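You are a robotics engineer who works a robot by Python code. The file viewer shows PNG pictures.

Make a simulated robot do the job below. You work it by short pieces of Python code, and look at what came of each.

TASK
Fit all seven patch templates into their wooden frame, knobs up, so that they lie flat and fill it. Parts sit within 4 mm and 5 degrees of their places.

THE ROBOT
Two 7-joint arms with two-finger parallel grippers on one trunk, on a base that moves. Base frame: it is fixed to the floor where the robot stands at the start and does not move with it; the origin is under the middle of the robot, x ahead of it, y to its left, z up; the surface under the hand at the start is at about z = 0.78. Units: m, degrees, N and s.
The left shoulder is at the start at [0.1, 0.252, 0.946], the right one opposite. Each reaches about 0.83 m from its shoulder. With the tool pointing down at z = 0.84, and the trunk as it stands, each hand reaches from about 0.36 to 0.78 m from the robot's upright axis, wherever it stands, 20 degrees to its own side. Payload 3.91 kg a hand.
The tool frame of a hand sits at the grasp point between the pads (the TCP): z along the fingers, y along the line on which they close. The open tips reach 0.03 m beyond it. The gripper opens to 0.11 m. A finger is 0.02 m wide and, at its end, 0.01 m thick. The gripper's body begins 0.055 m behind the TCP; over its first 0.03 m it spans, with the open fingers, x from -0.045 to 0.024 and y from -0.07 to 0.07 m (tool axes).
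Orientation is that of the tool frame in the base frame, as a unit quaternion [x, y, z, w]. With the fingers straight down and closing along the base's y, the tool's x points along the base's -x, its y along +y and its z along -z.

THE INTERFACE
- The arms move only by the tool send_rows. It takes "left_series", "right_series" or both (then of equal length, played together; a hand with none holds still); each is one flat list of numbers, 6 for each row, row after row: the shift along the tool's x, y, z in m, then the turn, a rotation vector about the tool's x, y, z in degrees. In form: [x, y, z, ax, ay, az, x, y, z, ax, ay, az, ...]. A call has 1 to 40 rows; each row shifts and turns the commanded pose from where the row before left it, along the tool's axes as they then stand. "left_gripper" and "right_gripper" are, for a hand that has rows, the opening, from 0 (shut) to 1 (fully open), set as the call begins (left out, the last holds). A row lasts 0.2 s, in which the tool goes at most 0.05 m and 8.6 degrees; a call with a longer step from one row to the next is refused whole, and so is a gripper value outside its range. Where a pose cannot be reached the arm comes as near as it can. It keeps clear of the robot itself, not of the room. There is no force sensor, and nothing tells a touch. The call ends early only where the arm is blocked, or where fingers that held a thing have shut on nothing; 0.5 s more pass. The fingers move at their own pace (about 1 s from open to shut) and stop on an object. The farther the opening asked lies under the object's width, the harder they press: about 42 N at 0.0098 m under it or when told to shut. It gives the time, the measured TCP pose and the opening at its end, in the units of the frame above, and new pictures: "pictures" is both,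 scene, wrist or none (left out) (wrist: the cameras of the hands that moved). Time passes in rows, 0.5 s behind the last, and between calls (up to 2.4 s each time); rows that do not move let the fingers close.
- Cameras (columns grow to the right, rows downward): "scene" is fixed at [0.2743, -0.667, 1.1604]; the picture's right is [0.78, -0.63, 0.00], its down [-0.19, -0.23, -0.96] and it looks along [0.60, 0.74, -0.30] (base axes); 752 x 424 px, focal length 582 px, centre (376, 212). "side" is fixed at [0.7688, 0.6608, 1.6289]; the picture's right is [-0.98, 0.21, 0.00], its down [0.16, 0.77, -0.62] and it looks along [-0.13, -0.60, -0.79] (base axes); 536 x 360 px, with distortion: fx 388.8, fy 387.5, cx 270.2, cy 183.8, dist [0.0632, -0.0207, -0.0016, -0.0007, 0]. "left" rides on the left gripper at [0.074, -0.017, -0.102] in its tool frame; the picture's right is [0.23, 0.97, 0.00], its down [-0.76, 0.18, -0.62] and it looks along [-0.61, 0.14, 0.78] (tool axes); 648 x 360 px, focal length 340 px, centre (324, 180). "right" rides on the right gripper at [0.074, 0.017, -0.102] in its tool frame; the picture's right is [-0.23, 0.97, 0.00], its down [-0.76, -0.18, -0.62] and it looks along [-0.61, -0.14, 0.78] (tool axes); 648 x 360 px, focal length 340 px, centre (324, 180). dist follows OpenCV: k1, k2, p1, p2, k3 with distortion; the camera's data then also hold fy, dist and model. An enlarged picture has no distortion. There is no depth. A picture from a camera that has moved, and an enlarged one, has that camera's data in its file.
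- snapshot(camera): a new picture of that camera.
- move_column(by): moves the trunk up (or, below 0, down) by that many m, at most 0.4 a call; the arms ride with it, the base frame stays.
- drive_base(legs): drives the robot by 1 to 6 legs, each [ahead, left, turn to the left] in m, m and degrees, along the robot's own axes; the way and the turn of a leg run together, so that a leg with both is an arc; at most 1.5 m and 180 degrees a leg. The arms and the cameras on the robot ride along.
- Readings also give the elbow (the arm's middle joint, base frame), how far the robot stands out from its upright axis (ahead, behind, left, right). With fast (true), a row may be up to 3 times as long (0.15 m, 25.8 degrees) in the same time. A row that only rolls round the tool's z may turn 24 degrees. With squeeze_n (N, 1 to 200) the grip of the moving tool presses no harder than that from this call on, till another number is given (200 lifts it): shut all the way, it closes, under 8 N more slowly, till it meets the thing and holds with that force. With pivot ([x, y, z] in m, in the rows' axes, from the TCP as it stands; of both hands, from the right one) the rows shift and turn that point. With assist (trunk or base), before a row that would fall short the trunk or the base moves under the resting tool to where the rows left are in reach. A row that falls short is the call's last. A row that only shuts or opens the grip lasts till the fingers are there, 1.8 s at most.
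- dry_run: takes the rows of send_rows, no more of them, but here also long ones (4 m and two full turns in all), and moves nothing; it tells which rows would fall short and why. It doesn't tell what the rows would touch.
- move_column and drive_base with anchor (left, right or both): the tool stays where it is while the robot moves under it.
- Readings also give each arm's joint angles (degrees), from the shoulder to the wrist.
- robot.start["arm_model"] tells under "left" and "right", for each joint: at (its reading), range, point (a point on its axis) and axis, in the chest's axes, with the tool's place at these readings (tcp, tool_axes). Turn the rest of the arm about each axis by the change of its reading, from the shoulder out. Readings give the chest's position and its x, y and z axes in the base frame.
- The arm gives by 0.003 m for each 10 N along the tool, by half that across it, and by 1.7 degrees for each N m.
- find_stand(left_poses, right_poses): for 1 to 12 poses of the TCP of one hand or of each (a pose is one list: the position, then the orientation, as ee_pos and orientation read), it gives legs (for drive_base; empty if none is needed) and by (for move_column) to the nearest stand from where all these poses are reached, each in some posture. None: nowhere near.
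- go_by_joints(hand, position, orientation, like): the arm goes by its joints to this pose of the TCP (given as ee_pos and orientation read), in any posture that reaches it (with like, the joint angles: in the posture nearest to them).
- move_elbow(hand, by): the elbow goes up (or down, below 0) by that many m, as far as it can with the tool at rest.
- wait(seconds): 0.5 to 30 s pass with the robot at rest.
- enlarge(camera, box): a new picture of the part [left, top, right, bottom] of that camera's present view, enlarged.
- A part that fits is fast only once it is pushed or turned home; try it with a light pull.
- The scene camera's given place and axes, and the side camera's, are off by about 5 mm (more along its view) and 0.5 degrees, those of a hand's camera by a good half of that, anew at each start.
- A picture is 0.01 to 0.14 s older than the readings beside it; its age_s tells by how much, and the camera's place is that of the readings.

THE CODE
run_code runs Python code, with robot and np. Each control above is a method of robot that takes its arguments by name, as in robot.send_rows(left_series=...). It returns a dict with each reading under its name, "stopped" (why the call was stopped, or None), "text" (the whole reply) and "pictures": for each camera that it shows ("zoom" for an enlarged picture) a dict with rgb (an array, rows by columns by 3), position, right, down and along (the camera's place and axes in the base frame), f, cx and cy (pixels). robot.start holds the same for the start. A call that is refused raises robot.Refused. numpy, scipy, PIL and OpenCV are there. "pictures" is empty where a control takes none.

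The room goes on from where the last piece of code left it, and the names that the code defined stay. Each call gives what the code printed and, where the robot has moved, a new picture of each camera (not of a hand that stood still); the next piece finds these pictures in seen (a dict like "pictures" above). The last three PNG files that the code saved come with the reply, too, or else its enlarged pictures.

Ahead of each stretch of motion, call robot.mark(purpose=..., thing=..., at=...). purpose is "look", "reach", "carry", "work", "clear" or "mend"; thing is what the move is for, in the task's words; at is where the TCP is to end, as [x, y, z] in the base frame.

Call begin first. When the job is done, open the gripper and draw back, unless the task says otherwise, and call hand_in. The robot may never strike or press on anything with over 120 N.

Request:
begin()

```text
The code runs in /workdir/runs/start0.
clock: 0.0
left_ee_pos: [0.3945, 0.1788, 1.0718]
left_orientation: [-0.001, 1.0, -0.001, 0.0]
left_width: 0.1099
left_joint angles: [164.6, 39.2, -75.4, 105.0, 130.3, -115.2, 79.1]
left_elbow: [0.3198, 0.4398, 1.113]
right_ee_pos: [0.4609, -0.166, 1.0839]
right_orientation: [0.001, 1.0, 0.0, 0.0]
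right_width: 0.1099
right_joint angles: [166.2, 32.6, -83.0, 89.7, -55.6, 115.2, -112.9]
right_elbow: [0.3364, -0.4079, 1.1296]
trunk travel left (down, up): [-0.205, 0.31]
robot x, y, heading: [-0.0002, 0.0015, 0.3]
stands out: [0.51, 0.324, 0.511, 0.477]
chest position: [0.0836, 0.0004, 0.959]
chest axes: [[0.7805, 0.0, -0.6252], [0.0, 1.0, 0.0], [0.6252, 0.0, 0.7805]]
at 0 s; pictures: scene, right, left, side
```

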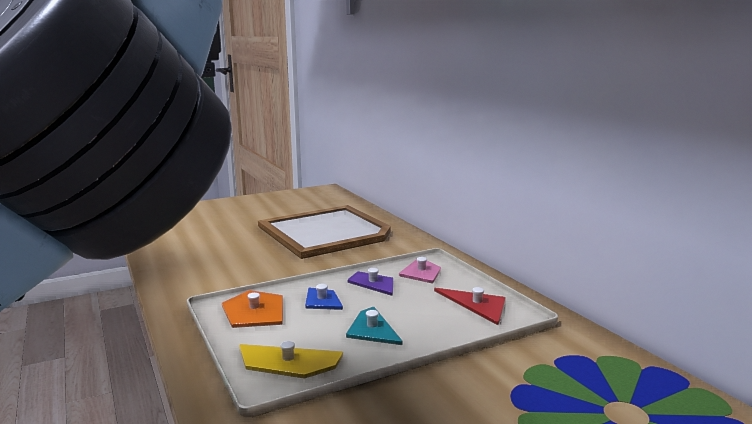

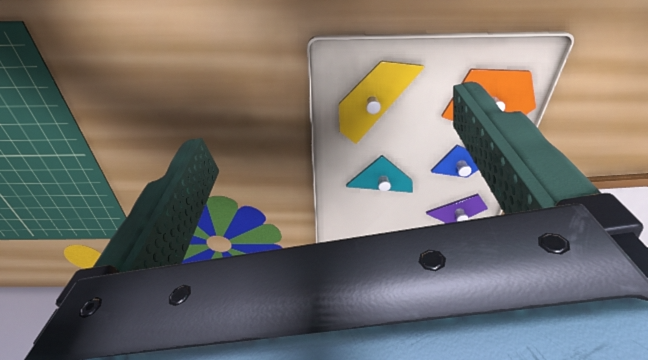

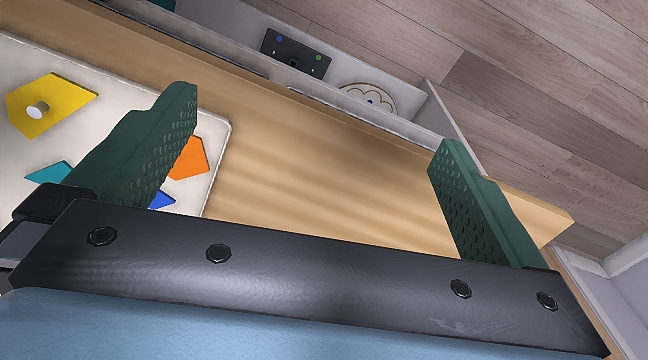

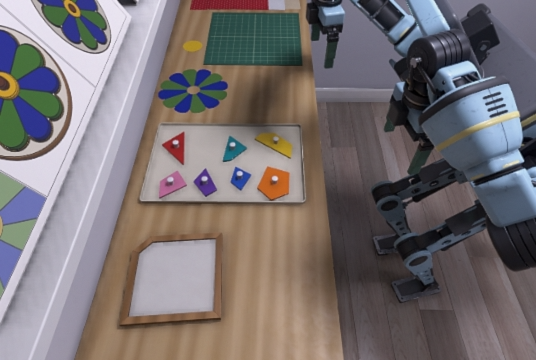

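```python
import json
print(robot.start.keys())
print(robot.start['text'])
print(json.dumps(robot.start['arm_model'],default=str)[:4000])
for k,v in robot.start['pictures'].items():
    print(k,{a:(b if a!='rgb' else b.shape) for a,b in v.items()})
from PIL import Image
r=robot.enlarge(camera='side',box=[130,110,320,215]); z1=r['pictures']['zoom']
print({a:(b if a!='rgb' else b.shape) for a,b in z1.items()})
r=robot.enlarge(camera='side',box=[105,220,245,335]); z2=r['pictures']['zoom']
print({a:(b if a!='rgb' else b.shape) for a,b in z2.items()})
Image.fromarray(z1['rgb']).save('z1.png');Image.fromarray(z2['rgb']).save('z2.png')
```

```text
dict_keys(['stopped', 'text', 'clock', 'left_ee_pos', 'left_orientation', 'left_width', 'left_joint angles', 'left_elbow', 'right_ee_pos', 'right_orientation', 'right_width', 'right_joint angles', 'right_elbow', 'trunk travel left (down, up)', 'robot x, y, heading', 'stands out', 'chest position', 'chest axes', 'pictures', 'arm_model'])
clock: 0.0
left_ee_pos: [0.3945, 0.1788, 1.0718]
left_orientation: [-0.001, 1.0, -0.001, 0.0]
left_width: 0.1099
left_joint angles: [164.6, 39.2, -75.4, 105.0, 130.3, -115.2, 79.1]
left_elbow: [0.3198, 0.4398, 1.113]
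right_ee_pos: [0.4609, -0.166, 1.0839]
right_orientation: [0.001, 1.0, 0.0, 0.0]
right_width: 0.1099
right_joint angles: [166.2, 32.6, -83.0, 89.7, -55.6, 115.2, -112.9]
right_elbow: [0.3364, -0.4079, 1.1296]
trunk travel left (down, up): [-0.205, 0.31]
robot x, y, heading: [-0.0002, 0.0015, 0.3]
stands out: [0.51, 0.324, 0.511, 0.477]
chest position: [0.0836, 0.0004, 0.959]
chest axes: [[0.7805, 0.0, -0.6252], [0.0, 1.0, 0.0], [0.6252, 0.0, 0.7805]]
{"left": {"at": [164.6, 39.18, -75.4, 104.98, 130.26, -115.17, 79.06], "range": [[-66.0, 170.0], [-23.0, 147.0], [-147.0, 147.0], [2.0, 144.0], [-164.0, 164.0], [-115.0, 115.0], [-172.0, 172.0]], "point": [[0.02, 0.182, 0.0], [0.02, 0.252, 0.0], [0.0406, 0.3151, 0.0746], [0.0861, 0.4397, 0.2684], [0.0786, 0.3649, 0.3385], [0.0512, 0.1794, 0.4306], [0.0855, 0.1794, 0.3876]], "axis": [[0.0, -1.0, 0.0], [-0.9641, 0.0, 0.2656], [-0.2059, -0.6317, -0.7473], [0.9752, -0.1954, -0.1035], [0.1312, 0.888, -0.4408], [-0.7662, -0.1914, -0.6135], [-0.6252, 0.0009, 0.7805]], "slides": [false, false, false, false, false, false, false], "tcp": [0.1699, 0.1793, 0.2823], "tool_axes": [[-0.7805, -0.0016, -0.6252], [-0.0007, 1.0, -0.0017], [0.6252, -0.0009, -0.7805]]}, "right": {"at": [166.21, 32.59, -82.96, 89.72, -55.63, 115.16, -112.94], "range": [[-66.0, 170.0], [-23.0, 147.0], [-147.0, 147.0], [2.0, 144.0], [-164.0, 164.0], [-115.0, 115.0], [-172.0, 172.0]], "point": [[0.02, -0.182, 0.0], [0.02, -0.252, 0.0], [0.04, -0.3058, 0.0817], [0.0871, -0.4062, 0.2888], [0.094, -0.3405, 0.3675], [0.096, -0.1664, 0.4829], [0.1304, -0.1664, 0.44]], "axis": [[0.0, -1.0, 0.0], [0.9712, 0.0, -0.2383], [0.2008, -0.5387, 0.8182], [-0.9796, -0.1032, 0.1725], [0.0095, 0.8335, 0.5524], [-0.7187, 0.3898, -0.5758], [0.6252, 0.0, -0.7804]], "slides": [false, false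, false, false, false, false, false], "tcp": [0.2148, -0.1664, 0.3347], "tool_axes": [[-0.7804, 0.0, -0.6252], [0.0, 1.0, 0.0001], [0.6252, 0.0, -0.7804]]}}
scene {'position': array([ 0.2743, -0.667 ,  1.1604]), 'right': array([ 0.7753, -0.6316,  0.    ]), 'down': array([-0.1867, -0.2292, -0.9553]), 'along': array([ 0.6034,  0.7406, -0.2956]), 'f': 582.5, 'cx': 376.0, 'cy': 212.0, 'age_s': 0.047, 'rgb': (424, 752, 3)}
right {'position': array([ 0.3868, -0.1479,  1.1857]), 'right': array([ 2.272e-01,  9.738e-01, -1.000e-04]), 'down': array([ 0.7617, -0.1776,  0.6232]), 'along': array([ 0.6069, -0.1416, -0.782 ]), 'f': 339.9, 'cx': 324.0, 'cy': 180.0, 'age_s': 0.04, 'rgb': (360, 648, 3)}
left {'position': array([0.3217, 0.1623, 1.1741]), 'right': array([-0.2287,  0.9735, -0.002 ]), 'down': array([0.7615, 0.1801, 0.6227]), 'along': array([ 0.6065,  0.1409, -0.7824]), 'f': 339.9, 'cx': 324.0, 'cy': 180.0, 'age_s': 0.027, 'rgb': (360, 648, 3)}
side {'position': array([0.7688, 0.6608, 1.6289]), 'right': array([-0.978 ,  0.2087,  0.    ]), 'down': array([ 0.1641,  0.769 , -0.6178]), 'along': array([-0.129 , -0.6042, -0.7863]), 'f': 388.8, 'cx': 270.2, 'cy': 183.8, 'fy': 387.5, 'dist': array([ 0.0632, -0.0207, -0.0016, -0.0007,  0.    ]), 'model': 'radial', 'age_s': 0.07, 'rgb': (360, 536, 3)}
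{'position': array([0.7688, 0.6608, 1.6289]), 'right': array([-0.978 ,  0.2087,  0.    ]), 'down': array([ 0.1641,  0.769 , -0.6178]), 'along': array([-0.129 , -0.6042, -0.7863]), 'f': 1103.8, 'cx': 394.6, 'cy': 238.9, 'age_s': 0.07, 'rgb': (357, 536, 3)}
{'position': array([0.7688, 0.6608, 1.6289]), 'right': array([-0.978 ,  0.2087,  0.    ]), 'down': array([ 0.1641,  0.769 , -0.6178]), 'along': array([-0.129 , -0.6042, -0.7863]), 'f': 1212.6, 'cx': 561.4, 'cy': -112.4, 'age_s': 0.07, 'rgb': (357, 536, 3)}
at 0 s; pictures: z1.png, z2.png
```

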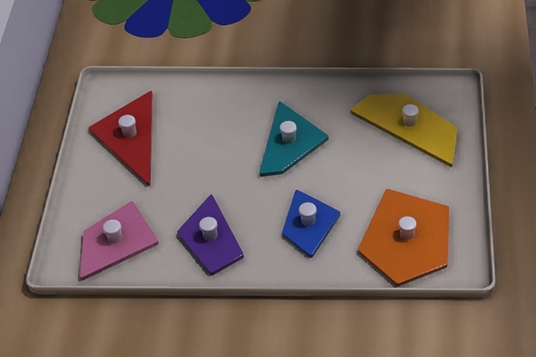

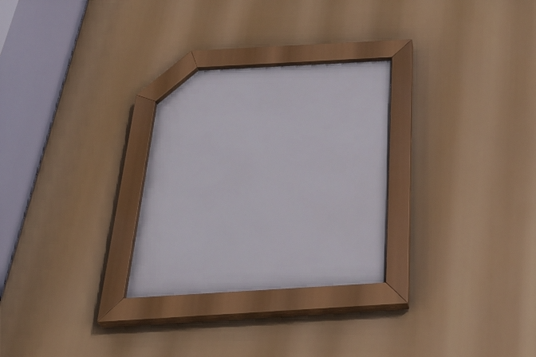

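```python
import cv2, pickle
def zoom(cam,cx,cy,k=6):
    W,H={'side':(536,360),'scene':(752,424),'left':(648,360),'right':(648,360)}[cam]
    w,h=W/k,H/k
    b=[int(round(cx-w/2)),int(round(cy-h/2)),int(round(cx+w/2)),int(round(cy+h/2))]
    return robot.enlarge(camera=cam,box=b)['pictures']['zoom']
def ray(p,uv):
    uv=np.atleast_2d(np.array(uv,float))
    d=np.outer((uv[:,0]-p['cx'])/p['f'],p['right'])+np.outer((uv[:,1]-p['cy'])/p.get('fy',p['f']),p['down'])+np.array(p['along'])
    return d
def onz(p,uv,z):
    d=ray(p,uv);o=np.array(p['position'])
    t=(z-o[2])/d[:,2]
    return o+d*t[:,None]
def proj(p,X):
    X=np.atleast_2d(np.array(X,float))-p['position']
    a=X@p['along']
    return np.c_[p['cx']+p['f']*(X@p['right'])/a,p['cy']+p.get('fy',p['f'])*(X@p['down'])/a]
names=['red','teal','yellow','pink','purple','blue','orange']
cs=dict(red=(175,148),teal=(234,149),yellow=(274,145),pink=(172,184),purple=(205,182),blue=(240,178),orange=(274,183))
cc=dict(red=(472,303),teal=(374,325),yellow=(291,358),pink=(420,269),purple=(371,281),blue=(323,297),orange=(254,307))
Zs={n:zoom('side',*cs[n]) for n in names}
Zc={n:zoom('scene',*cc[n]) for n in names}
def sheet(ims,cols,fn):
    h=max(i.shape[0] for i in ims);w=max(i.shape[1] for i in ims)
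    rows=(len(ims)+cols-1)//cols
    S=np.zeros((rows*h,cols*w,3),np.uint8)
    for k,i in enumerate(ims):
        S[(k//cols)*h:(k//cols)*h+i.shape[0],(k%cols)*w:(k%cols)*w+i.shape[1]]=i
    Image.fromarray(S).save(fn)
sheet([Zs[n]['rgb'] for n in names],3,'a.png')
sheet([Zc[n]['rgb'] for n in names[:4]],2,'b.png')
sheet([Zc[n]['rgb'] for n in names[4:]],2,'c.png')
for n in names: print(n,Zs[n]['f'],Zs[n]['rgb'].shape,Zc[n]['f'],Zc[n]['rgb'].shape)
```

```text
red 2313.4 (357, 536, 3) 3476.3 (424, 752, 3)
teal 2313.4 (357, 536, 3) 3476.3 (424, 752, 3)
yellow 2313.4 (357, 536, 3) 3476.3 (424, 752, 3)
pink 2313.4 (357, 536, 3) 3476.3 (424, 752, 3)
purple 2310.3 (357, 536, 3) 3476.3 (424, 752, 3)
blue 2310.3 (357, 536, 3) 3476.3 (424, 752, 3)
orange 2307.2 (357, 536, 3) 3476.3 (424, 752, 3)
at 0 s; pictures: a.png, b.png, c.png
```

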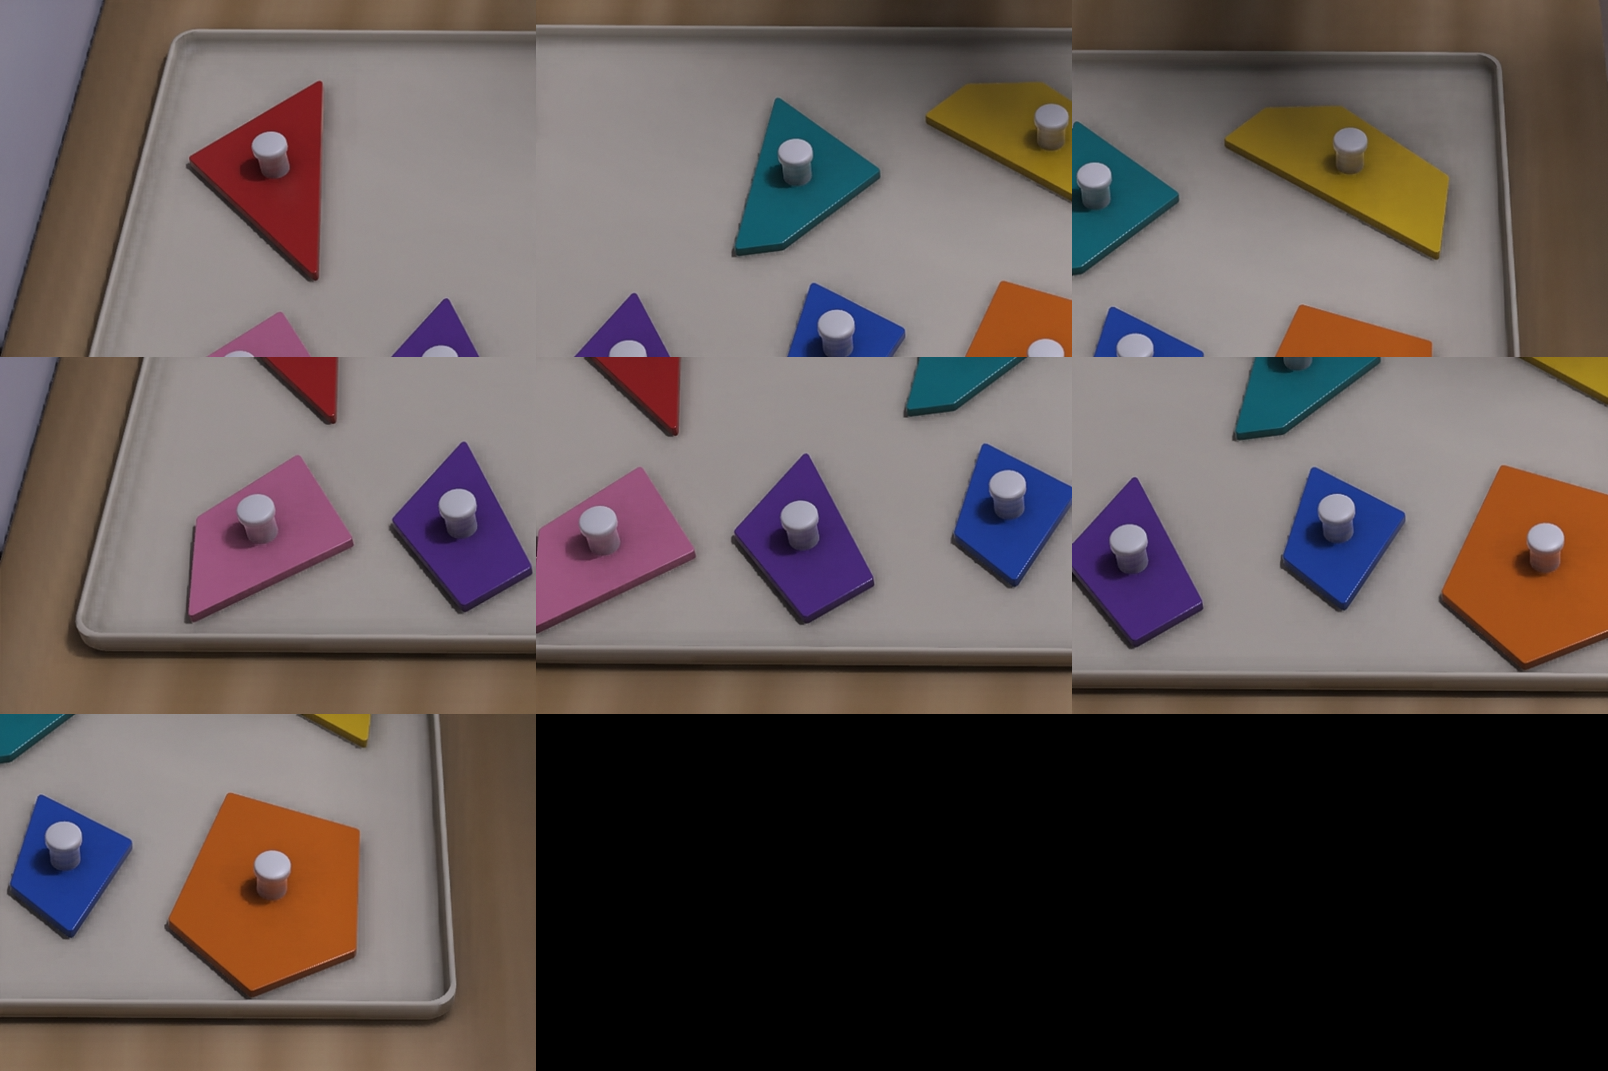

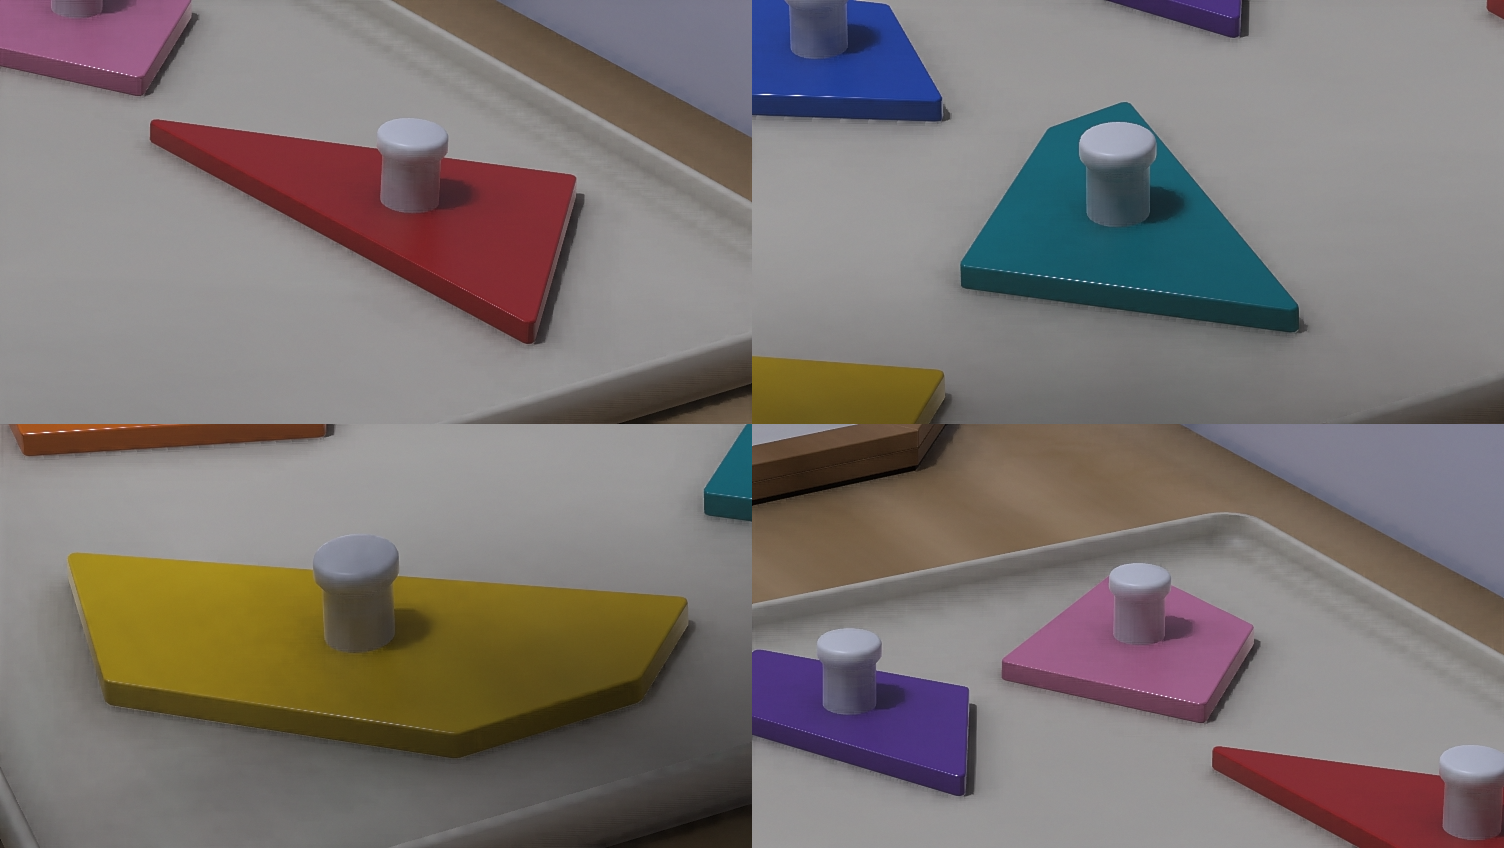

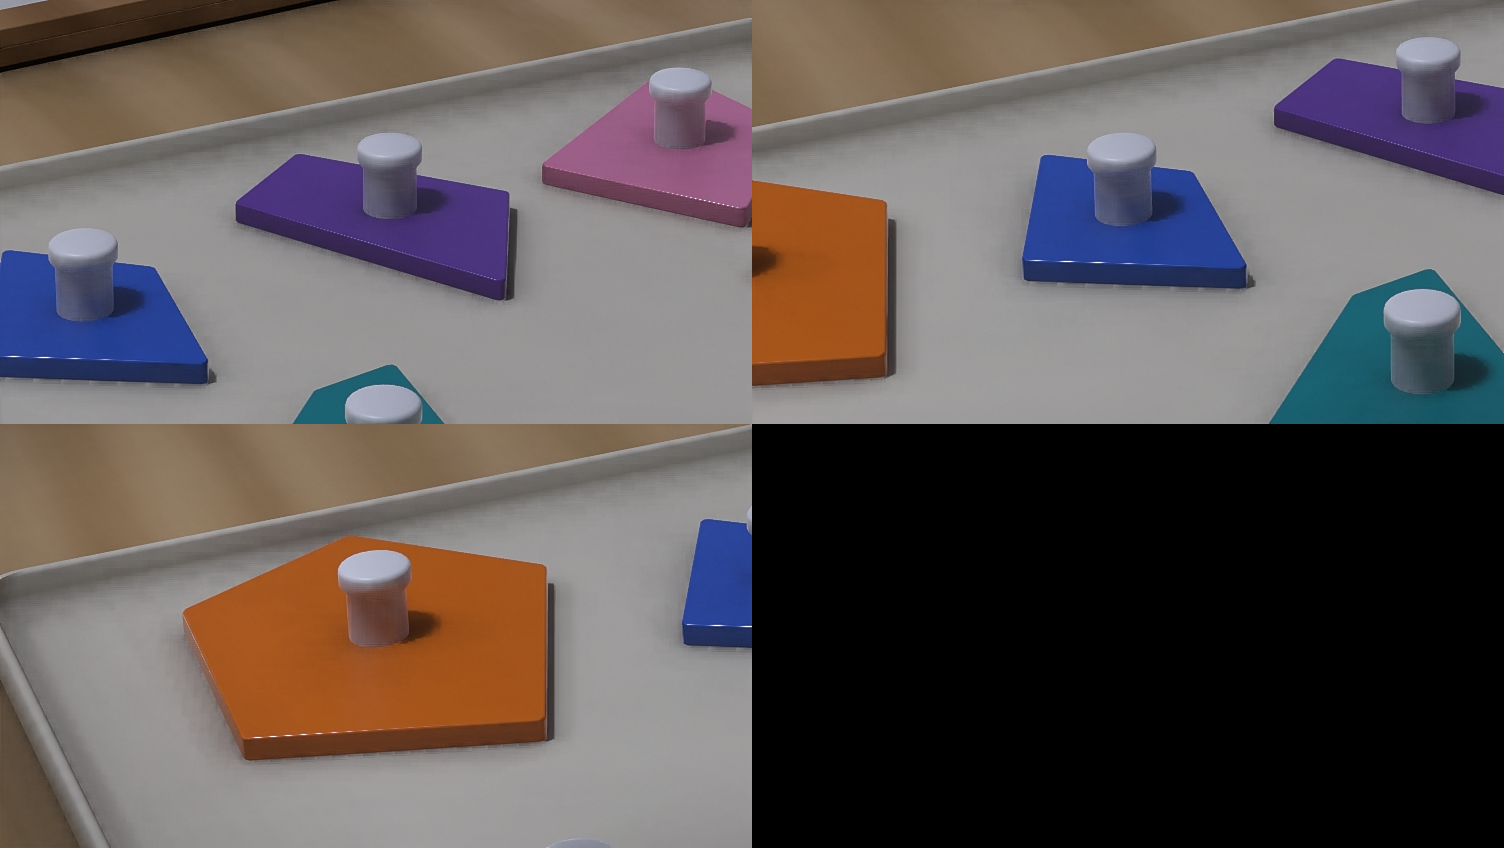

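```python
Fs=[zoom('side',*c) for c in [(150,255),(205,255),(150,305),(205,305)]]
Fc=[zoom('scene',*c) for c in [(300,235),(350,228)]]
sheet([f['rgb'] for f in Fs],2,'a.png')
sheet([f['rgb'] for f in Fc],2,'b.png')
Zr={n:zoom('right',*c,k=3.5) for n,c in dict(yellow=(380,102),teal=(380,178),orange=(495,92),blue=(460,185)).items()}
Zl={n:zoom('left',*c,k=3.5) for n,c in dict(yellow=(93,105),orange=(170,165)).items()}
sheet([f['rgb'] for f in list(Zr.values())+list(Zl.values())],2,'c.png')
```

```text
at 0 s; pictures: a.png, b.png, c.png
```

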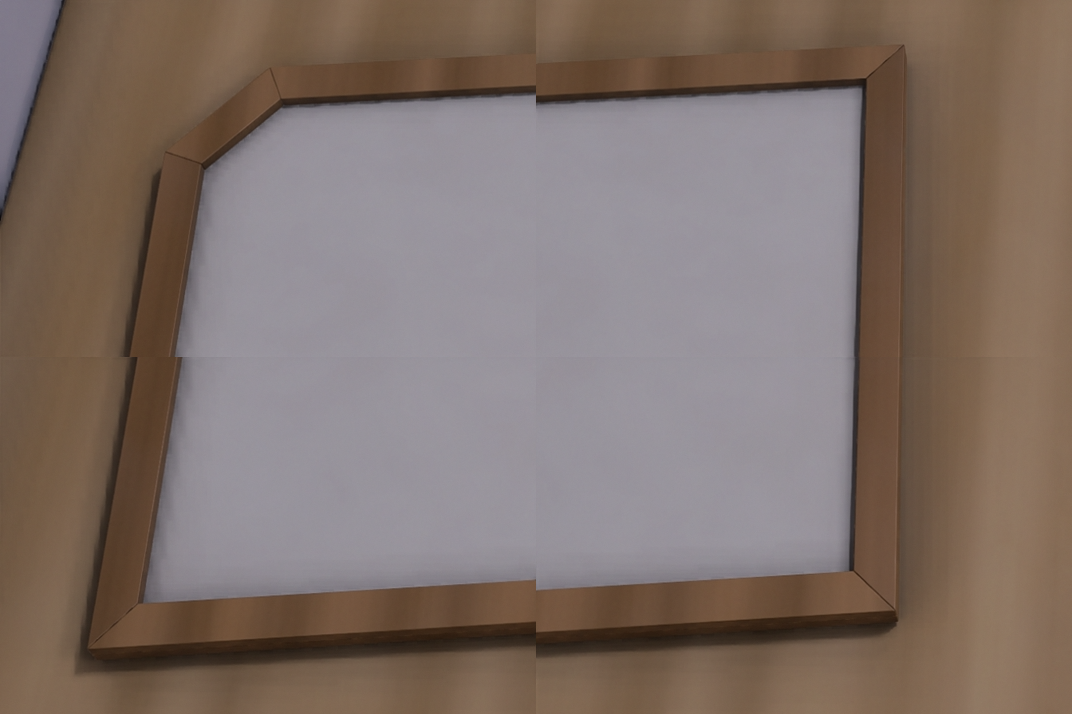

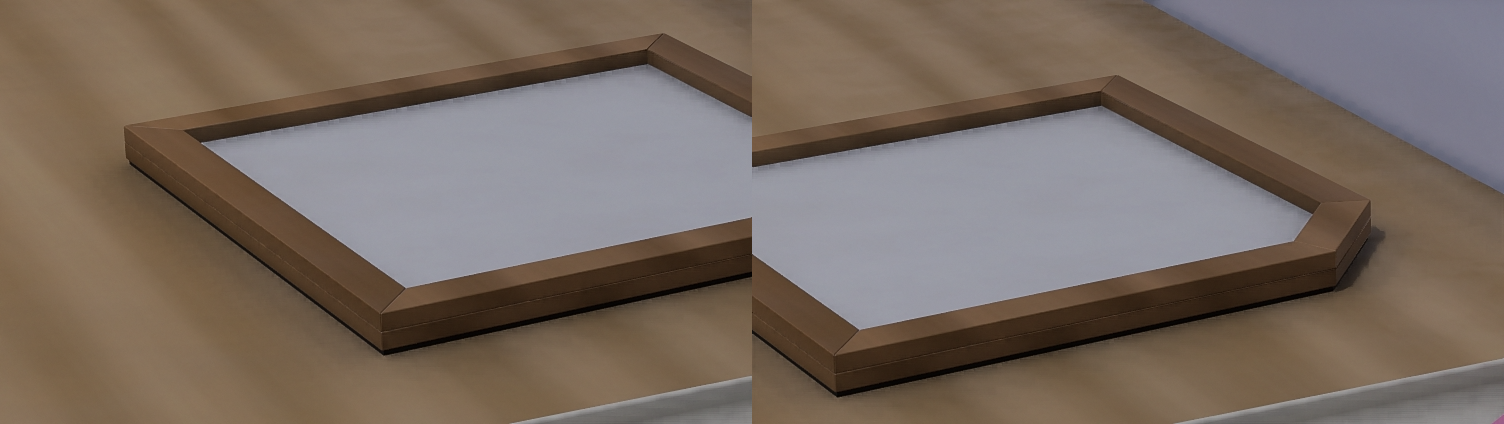

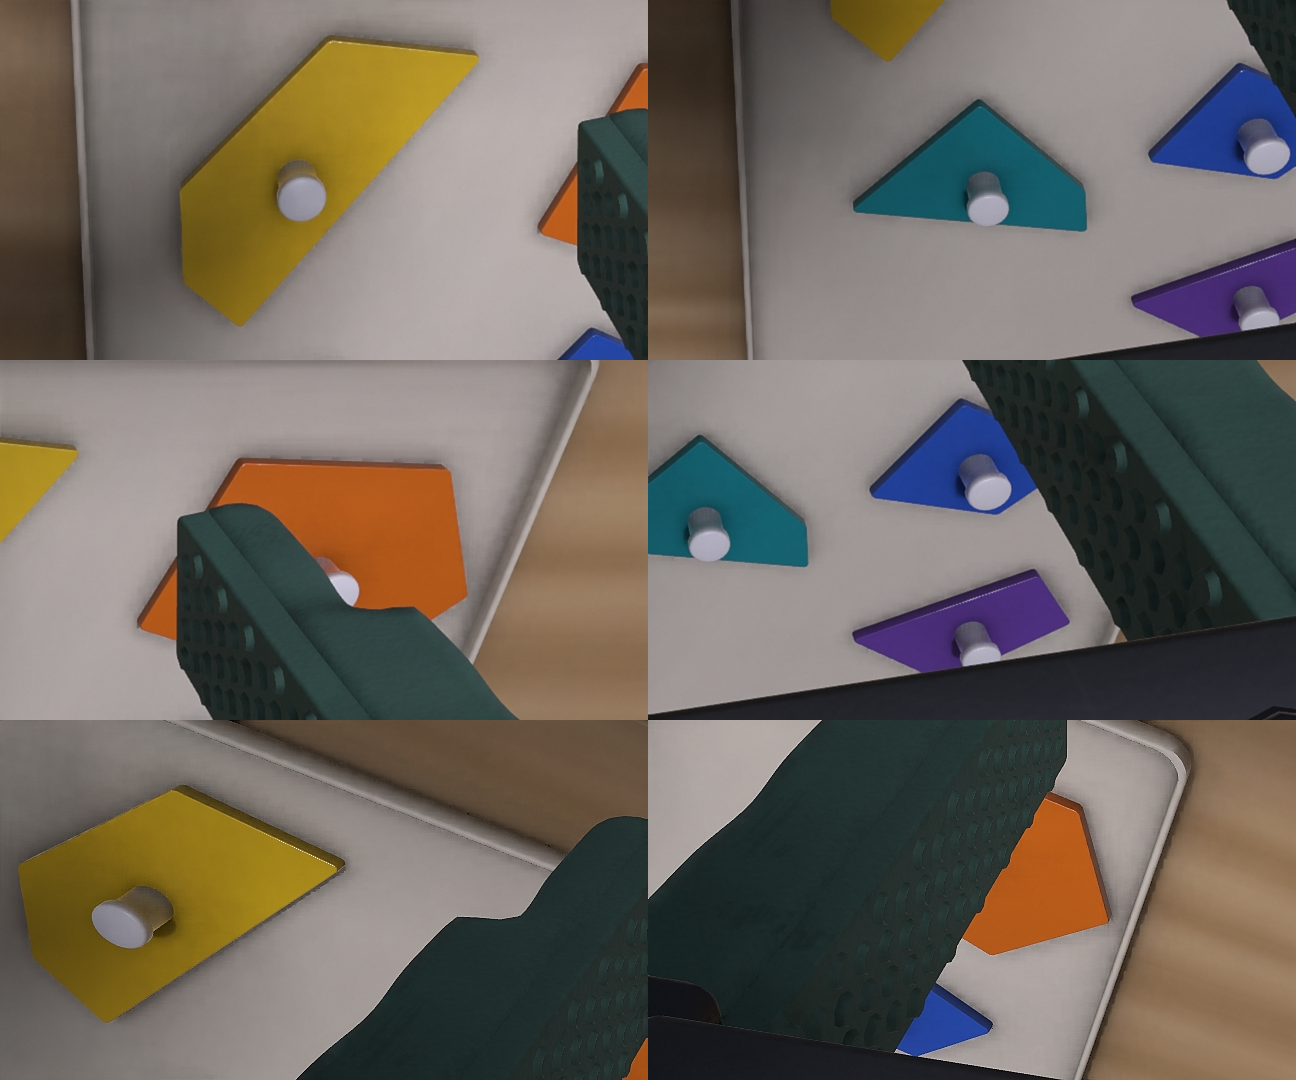

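```python
from scipy.optimize import least_squares
from scipy.spatial.transform import Rotation as Rot
obs=[] # cam, pic, key, uv
def add(cam,pic,name,pts,off=(0,0)):
    for k,p in pts.items():
        obs.append((cam,pic,(name,k),np.array(p,float)-off))
def E(l,knob=None):
    d={i:p for i,p in enumerate(l) if p is not None}
    if knob: d['k']=knob
    return d
add('side',Zs['red'],'red',E([(322,79),(187,158),(317,276)],(269,143)))
add('side',Zs['teal'],'teal',E([(777,96),(881,171),(783,243),(734,250)],(795,151)),(536,0))
add('side',Zs['yellow'],'yellow',E([(1224,141),(1265,107),(1341,105),(1449,176),(1439,253)],(1350,139)),(1072,0))
add('side',Zs['pink'],'pink',E([(299,454),(354,540),(189,616),(197,518)],(256,506)),(0,357))
add('side',Zs['purple'],'purple',E([(806,451),(875,579),(806,617),(734,532)],(799,513)),(536,357))
add('side',Zs['blue'],'blue',E([(1313,466),(1406,515),(1343,603),(1283,559)],(1336,506)),(1072,357))
add('side',Zs['orange'],'orange',E([(229,792),(360,829),(355,951),(251,991),(168,919)],(272,863)),(0,714))
add('scene',Zc['red'],'red',E([(532,324),(578,176),(144,118)],(412,131)))
add('scene',Zc['teal'],'teal',E([(1303,309),(959,265),(1048,128),(1128,100)],(1117,137)),(752,0))
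add('scene',Zc['yellow'],'yellow',E([(690,598),(641,679),(459,734),(105,682),(66,552)],(356,552)),(0,424))
add('scene',Zc['pink'],'pink',E([(1205,705),(1001,661),None,(1255,627)],(1140,574)),(752,424))
add('scene',Zc['purple'],'purple',E([(505,281),(235,205),(296,153),(510,191)],(390,145)))
add('scene',Zc['blue'],'blue',E([(1248,265),(1022,260),(1042,154),(1193,171)],(1121,146)),(752,0))
add('scene',Zc['orange'],'orange',E([(546,718),(245,738),(182,611),(348,535),(547,565)],(374,564)),(0,424))
add('right',Zr['yellow'],'yellow',E([(240,326),(183,282),(181,190),(329,40),(480,55)],(301,198)))
add('right',Zr['teal'],'teal',E([(852,212),(980,105),(1085,192),(1087,231)],(988,207)),(648,0))
add('right',Zr['blue'],'blue',E([(870,497),(963,405),None,(998,515)],(988,491)),(648,360))
add('right',Zr['blue'],'purple',E([(853,641),(1037,575),(1070,622)]),(648,360))
add('right',Zr['orange'],'orange',E([(138,629),(241,463),(450,469),(467,596)]),(0,360))
add('left',Zl['yellow'],'yellow',E([(106,1023),(32,954),(19,865),(175,790),(339,870)],(119,924)),(0,720))
add('left',Zl['orange'],'orange',E([None,None,(1079,812),(1108,922),(991,955)]),(648,720))
# frame inner 0..4, outer 0..4 (top)
add('side',Fs[0],'fi',{0:(283,99),1:(202,164)});add('side',Fs[0],'fo',{0:(271,67),1:(165,152)})
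add('side',Fs[1],'fi',{4:(866,79)},(536,0));add('side',Fs[1],'fo',{4:(905,44)},(536,0))
add('side',Fs[2],'fi',{2:(139,603)},(0,357));add('side',Fs[2],'fo',{2:(89,650)},(0,357))
add('side',Fs[3],'fi',{3:(854,570)},(536,357));add('side',Fs[3],'fo',{3:(896,610)},(536,357))
add('scene',Fc[0],'fi',{4:(405,288),3:(183,130),2:(647,50)});add('scene',Fc[0],'fo',{4:(381,314),3:(124,126),2:(662,34)})
add('scene',Fc[1],'fi',{0:(1293,241),1:(1321,203),2:(1101,91),4:(859,330)},(752,0));add('scene',Fc[1],'fo',{0:(1336,252),1:(1371,200),2:(1116,75),4:(835,355)},(752,0))
add('scene',Fc[0],'ff',{2:(647,64)})
keys=sorted({o[2] for o in obs if o[2][0]!='ff'},key=str)
cams=['side','scene','right','left']
def corr(p,c):
    q=dict(p);R=Rot.from_rotvec(c[3:]).as_matrix()
    q['position']=p['position']+c[:3]
    for a in('right','down','along'): q[a]=R@p[a]
    return q
def zof(k,zs):
    if k[0] in('fi','fo'): return zs[2]
    if k[0]=='ff': return zs[3]
    return zs[1] if k[1]=='k' else zs[0]
zs0=[0.79,0.81,0.795,0.788]
x0=[np.zeros(24),zs0]
for k in keys:
    o=[o for o in obs if o[2]==k][0]
    x0.append(onz(o[1],o[3],zof(k,zs0))[0,:2])
x0=np.concatenate(x0)
def res(x):
    C=x[:24].reshape(4,6);zs=x[24:28];P=dict(zip(keys,x[28:].reshape(-1,2)))
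    r=[]
    for cam,pic,k,uv in obs:
        kk=('fi',k[1]) if k[0]=='ff' else k
        r.append((proj(corr(pic,C[cams.index(cam)]),[*P[kk],zof(k,zs)])[0]-uv-0.5)/1.2)
    for i in range(4):
        s=1 if i<2 else .55
        r.append(C[i,:3]/(0.004*s));r.append(C[i,3:]/np.radians(0.35*s))
    return np.concatenate(r)
S=least_squares(res,x0,x_scale=0.001,loss='soft_l1')
C=S.x[:24].reshape(4,6);zs=S.x[24:28];P=dict(zip(keys,S.x[28:].reshape(-1,2)))
np.set_printoptions(precision=4,suppress=True,linewidth=150)
print(np.sqrt(np.mean(S.fun**2)),zs);print(C[:,:3]*1000,np.degrees(C[:,3:]))
cov=np.linalg.inv(S.jac.T@S.jac);print(np.sqrt(np.diag(cov))[24:34])
poly={n:np.array([P[(n,i)] for i in range(6) if (n,i) in P]) for n in names+['fi','fo']}
knob={n:P[(n,'k')] for n in names}
def area(p): return 0.5*np.sum(p[:,0]*np.roll(p[:,1],-1)-p[:,1]*np.roll(p[:,0],-1))
def cent(p):
    c=p[:,0]*np.roll(p[:,1],-1)-p[:,1]*np.roll(p[:,0],-1)
    return ((p+np.roll(p,-1,0))*c[:,None]).sum(0)/(3*c.sum())
def desc(p):
    e=np.roll(p,-1,0)-p;L=np.linalg.norm(e,axis=1)
    a=np.degrees(np.arccos(-(e*np.roll(e,1,0)).sum(1)/L/np.roll(L,1)))
    return (L*1000).round(1),a.round(1)
for n in poly: print(n,round(area(poly[n])*1e6),*desc(poly[n]),knob.get(n),cent(poly[n]))
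print(sum(abs(area(poly[n])) for n in names)*1e6); print(poly['fi'])
```

```text
0.5659091399832352 [0.7883 0.8068 0.7924 0.7869]
[[ 2.2541 -1.8763 -1.7807]
 [-0.5095 -1.1945 -3.5697]
 [ 1.3228  0.6072  0.3038]
 [-2.2553  0.2769  1.1182]] [[ 0.1357  0.1445  0.1386]
 [ 0.2004  0.0242 -0.6966]
 [-0.1109  0.2076 -0.0242]
 [-0.0226  0.0722  0.1388]]
[0.0025 0.0025 0.0025 0.0026 0.0023 0.0018 0.0024 0.0018 0.0023 0.0017]
red 4411 [ 81.4 108.4 134.4] [53.7 89.  37.2] [ 0.8738 -0.1759] [ 0.8742 -0.1763]
teal -3694 [ 75.5  66.7  23.5 104.9] [ 54.6  89.5 143.4  72.5] [ 0.7125 -0.1338] [ 0.7128 -0.1336]
yellow -5558 [ 31.2  38.3  73.4  52.  131.9] [ 83.4 134.1 135.6 125.7  61.2] [ 0.5846 -0.1321] [ 0.5848 -0.1325]
pink -3715 [60.1 80.8 56.7 56.6] [ 79.8  90.5  63.2 126.5] [ 0.8957 -0.039 ] [ 0.8961 -0.0388]
purple -3163 [84.5 36.8 62.7 56. ] [ 58.2 100.4  90.2 111.3] [ 0.8059 -0.0235] [ 0.8063 -0.0227]
blue -2584 [54.  60.  40.1 56.9] [ 68.4  96.1  74.2 121.3] [ 0.7101 -0.0221] [ 0.7108 -0.0215]
orange -7193 [66.2 71.8 52.6 55.7 81.4] [ 89.2 107.3 118.5 107.7 117.3] [0.6198 0.0146] [0.6201 0.015 ]
fi 31938 [ 40.1 151.8 179.9 179.3 151.6] [135.2 134.7  89.9  90.2  90.1] None [0.9005 0.2361]
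fo 43746 [ 53.  173.9 210.4 210.6 173.3] [135.1 134.7  90.   90.2  90. ] None [0.9001 0.2365]
30317.411942280858
[[0.9491 0.137 ]
 [0.9813 0.1608]
 [1.0034 0.3109]
 [0.8253 0.3367]
 [0.7991 0.1594]]
at 0 s; pictures: none, as the robot has not moved
```

```python
def ccw(p): return p if area(p)>0 else p[::-1].copy()
def R2(a): return np.array([[np.cos(a),-np.sin(a)],[np.sin(a),np.cos(a)]])
def offset(p,d):
    e=np.roll(p,-1,0)-p;e/=np.linalg.norm(e,axis=1)[:,None];n=np.c_[e[:,1],-e[:,0]]
    return np.array([np.linalg.solve(np.array([n[i-1],n[i]]),[n[i-1]@p[i]+d,n[i]@p[i]+d]) for i in range(len(p))])
loc={n:offset(ccw(poly[n]-knob[n])*1000,0.6) for n in names}
fc=np.array([0.9,0.236]);FR=offset(ccw(poly['fi']-fc)*1000,-0.6)
def clip(a,b):
    out=a
    for i in range(len(b)):
        p,q=b[i],b[(i+1)%len(b)];e=q-p
        s=e[0]*(out[:,1]-p[1])-e[1]*(out[:,0]-p[0])
        if (s>=0).all(): continue
        if (s<=0).all(): return 0.
        o=[]
        for j in range(len(out)):
            k=(j+1)%len(out)
            if s[j]>=0:o.append(out[j])
            if s[j]*s[k]<0:o.append(out[j]+(out[k]-out[j])*s[j]/(s[j]-s[k]))
        out=np.array(o)
    return abs(area(out))
def angs(p):
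    e=np.roll(p,-1,0)-p;a=np.degrees(np.arctan2(e[:,1],e[:,0]));return a,(180-(a-np.roll(a,1)))%360
def inside(p,x,m=0):
    e=np.roll(p,-1,0)-p;e/=np.linalg.norm(e,axis=1)[:,None]
    return ((e[:,0]*(x[1]-p[:,1])-e[:,1]*(x[0]-p[:,0]))>m).all()
sols=[];seenS=set()
def dfs(pl):
    key=frozenset((n,round(v[0][0]/6),round(v[0][1]/6),round(np.degrees(v[1])%360/10)) for n,v in pl.items())
    if key in seenS: return
    seenS.add(key)
    if len(pl)==7: sols.append(dict(pl));return
    ps=[v[2] for v in pl.values()]
    edges=[(FR[i],FR[(i+1)%5]) for i in range(5)]+[(p[(i+1)%len(p)],p[i]) for p in ps for i in range(len(p))]
    V=np.vstack([FR]+ps);best=None
    th=np.radians(np.arange(0,360,4))
    for v in V:
        fr=np.array([inside(FR,x,0) and not any(inside(p,x,-1) for p in ps) for x in v+14*np.c_[np.cos(th),np.sin(th)]])
        for s in np.where(fr&~np.roll(fr,1))[0]:
            L=np.argmin(np.roll(fr,-s))
            if L>=6 and (best is None or L<best[0]): best=(L,v,th[s])
    if best is None: return
    L,v,t=best
    ea=np.array([np.arctan2(*(b-a)[::-1]) for a,b in edges]);d=np.abs((ea-t+np.radians(3)+np.pi)%(2*np.pi)-np.pi)
    dist=np.array([abs((b-a)[0]*(v-a)[1]-(b-a)[1]*(v-a)[0])/np.linalg.norm(b-a) for a,b in edges])
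    t=ea[np.argmin(d+(dist>5)*9)]
    for n in names:
        if n in pl: continue
        a,ia=angs(loc[n])
        for i in range(len(a)):
            r=t-np.radians(a[i]);q=loc[n]@R2(r).T;tt=v-q[i];q=q+tt
            ov=area(q)-clip(q,FR)+sum(clip(q,p) for p in ps)
            if ov<260:
                pl[n]=(tt,r,q);dfs(pl);del pl[n]
dfs({})
print(len(sols),len(seenS))
col=dict(red=(200,30,30),teal=(0,140,140),yellow=(220,190,0),pink=(240,120,180),purple=(110,50,170),blue=(30,60,200),orange=(240,120,20))
def draw(pl,FR):
    im=np.full((500,500,3),255,np.uint8)
    T=lambda p:(np.c_[250-p[:,1]*2,250-p[:,0]*2]*16).astype(np.int32)
    for n,v in pl.items(): cv2.fillPoly(im,[T(v[2])],col[n],cv2.LINE_AA,4);cv2.circle(im,tuple(int(a) for a in T(v[0][None])[0]),16*16,(230,230,230),-1,cv2.LINE_AA,4)
    cv2.polylines(im,[T(FR)],True,(0,0,0),1,cv2.LINE_AA,4);return im
for s in sols[:8]: print({n:(v[0].round(1),round(np.degrees(v[1])%360,1)) for n,v in s.items()})
if sols: sheet([draw(s,FR) for s in sols[:6]],3,'a.png')
```

```text
1 1318
{'red': (array([-52.1,  58.5]), np.float64(139.6)), 'purple': (array([72.8, 38.7]), np.float64(325.8)), 'blue': (array([ 62.8, -19.4]), np.float64(125.8)), 'pink': (array([22.4, 57. ]), np.float64(141.0)), 'yellow': (array([ 21.8, -64.5]), np.float64(45.6)), 'teal': (array([-68.3, -47. ]), np.float64(45.7)), 'orange': (array([-12.9,  -1.1]), np.float64(103.3))}
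at 0 s; pictures: a.png
```

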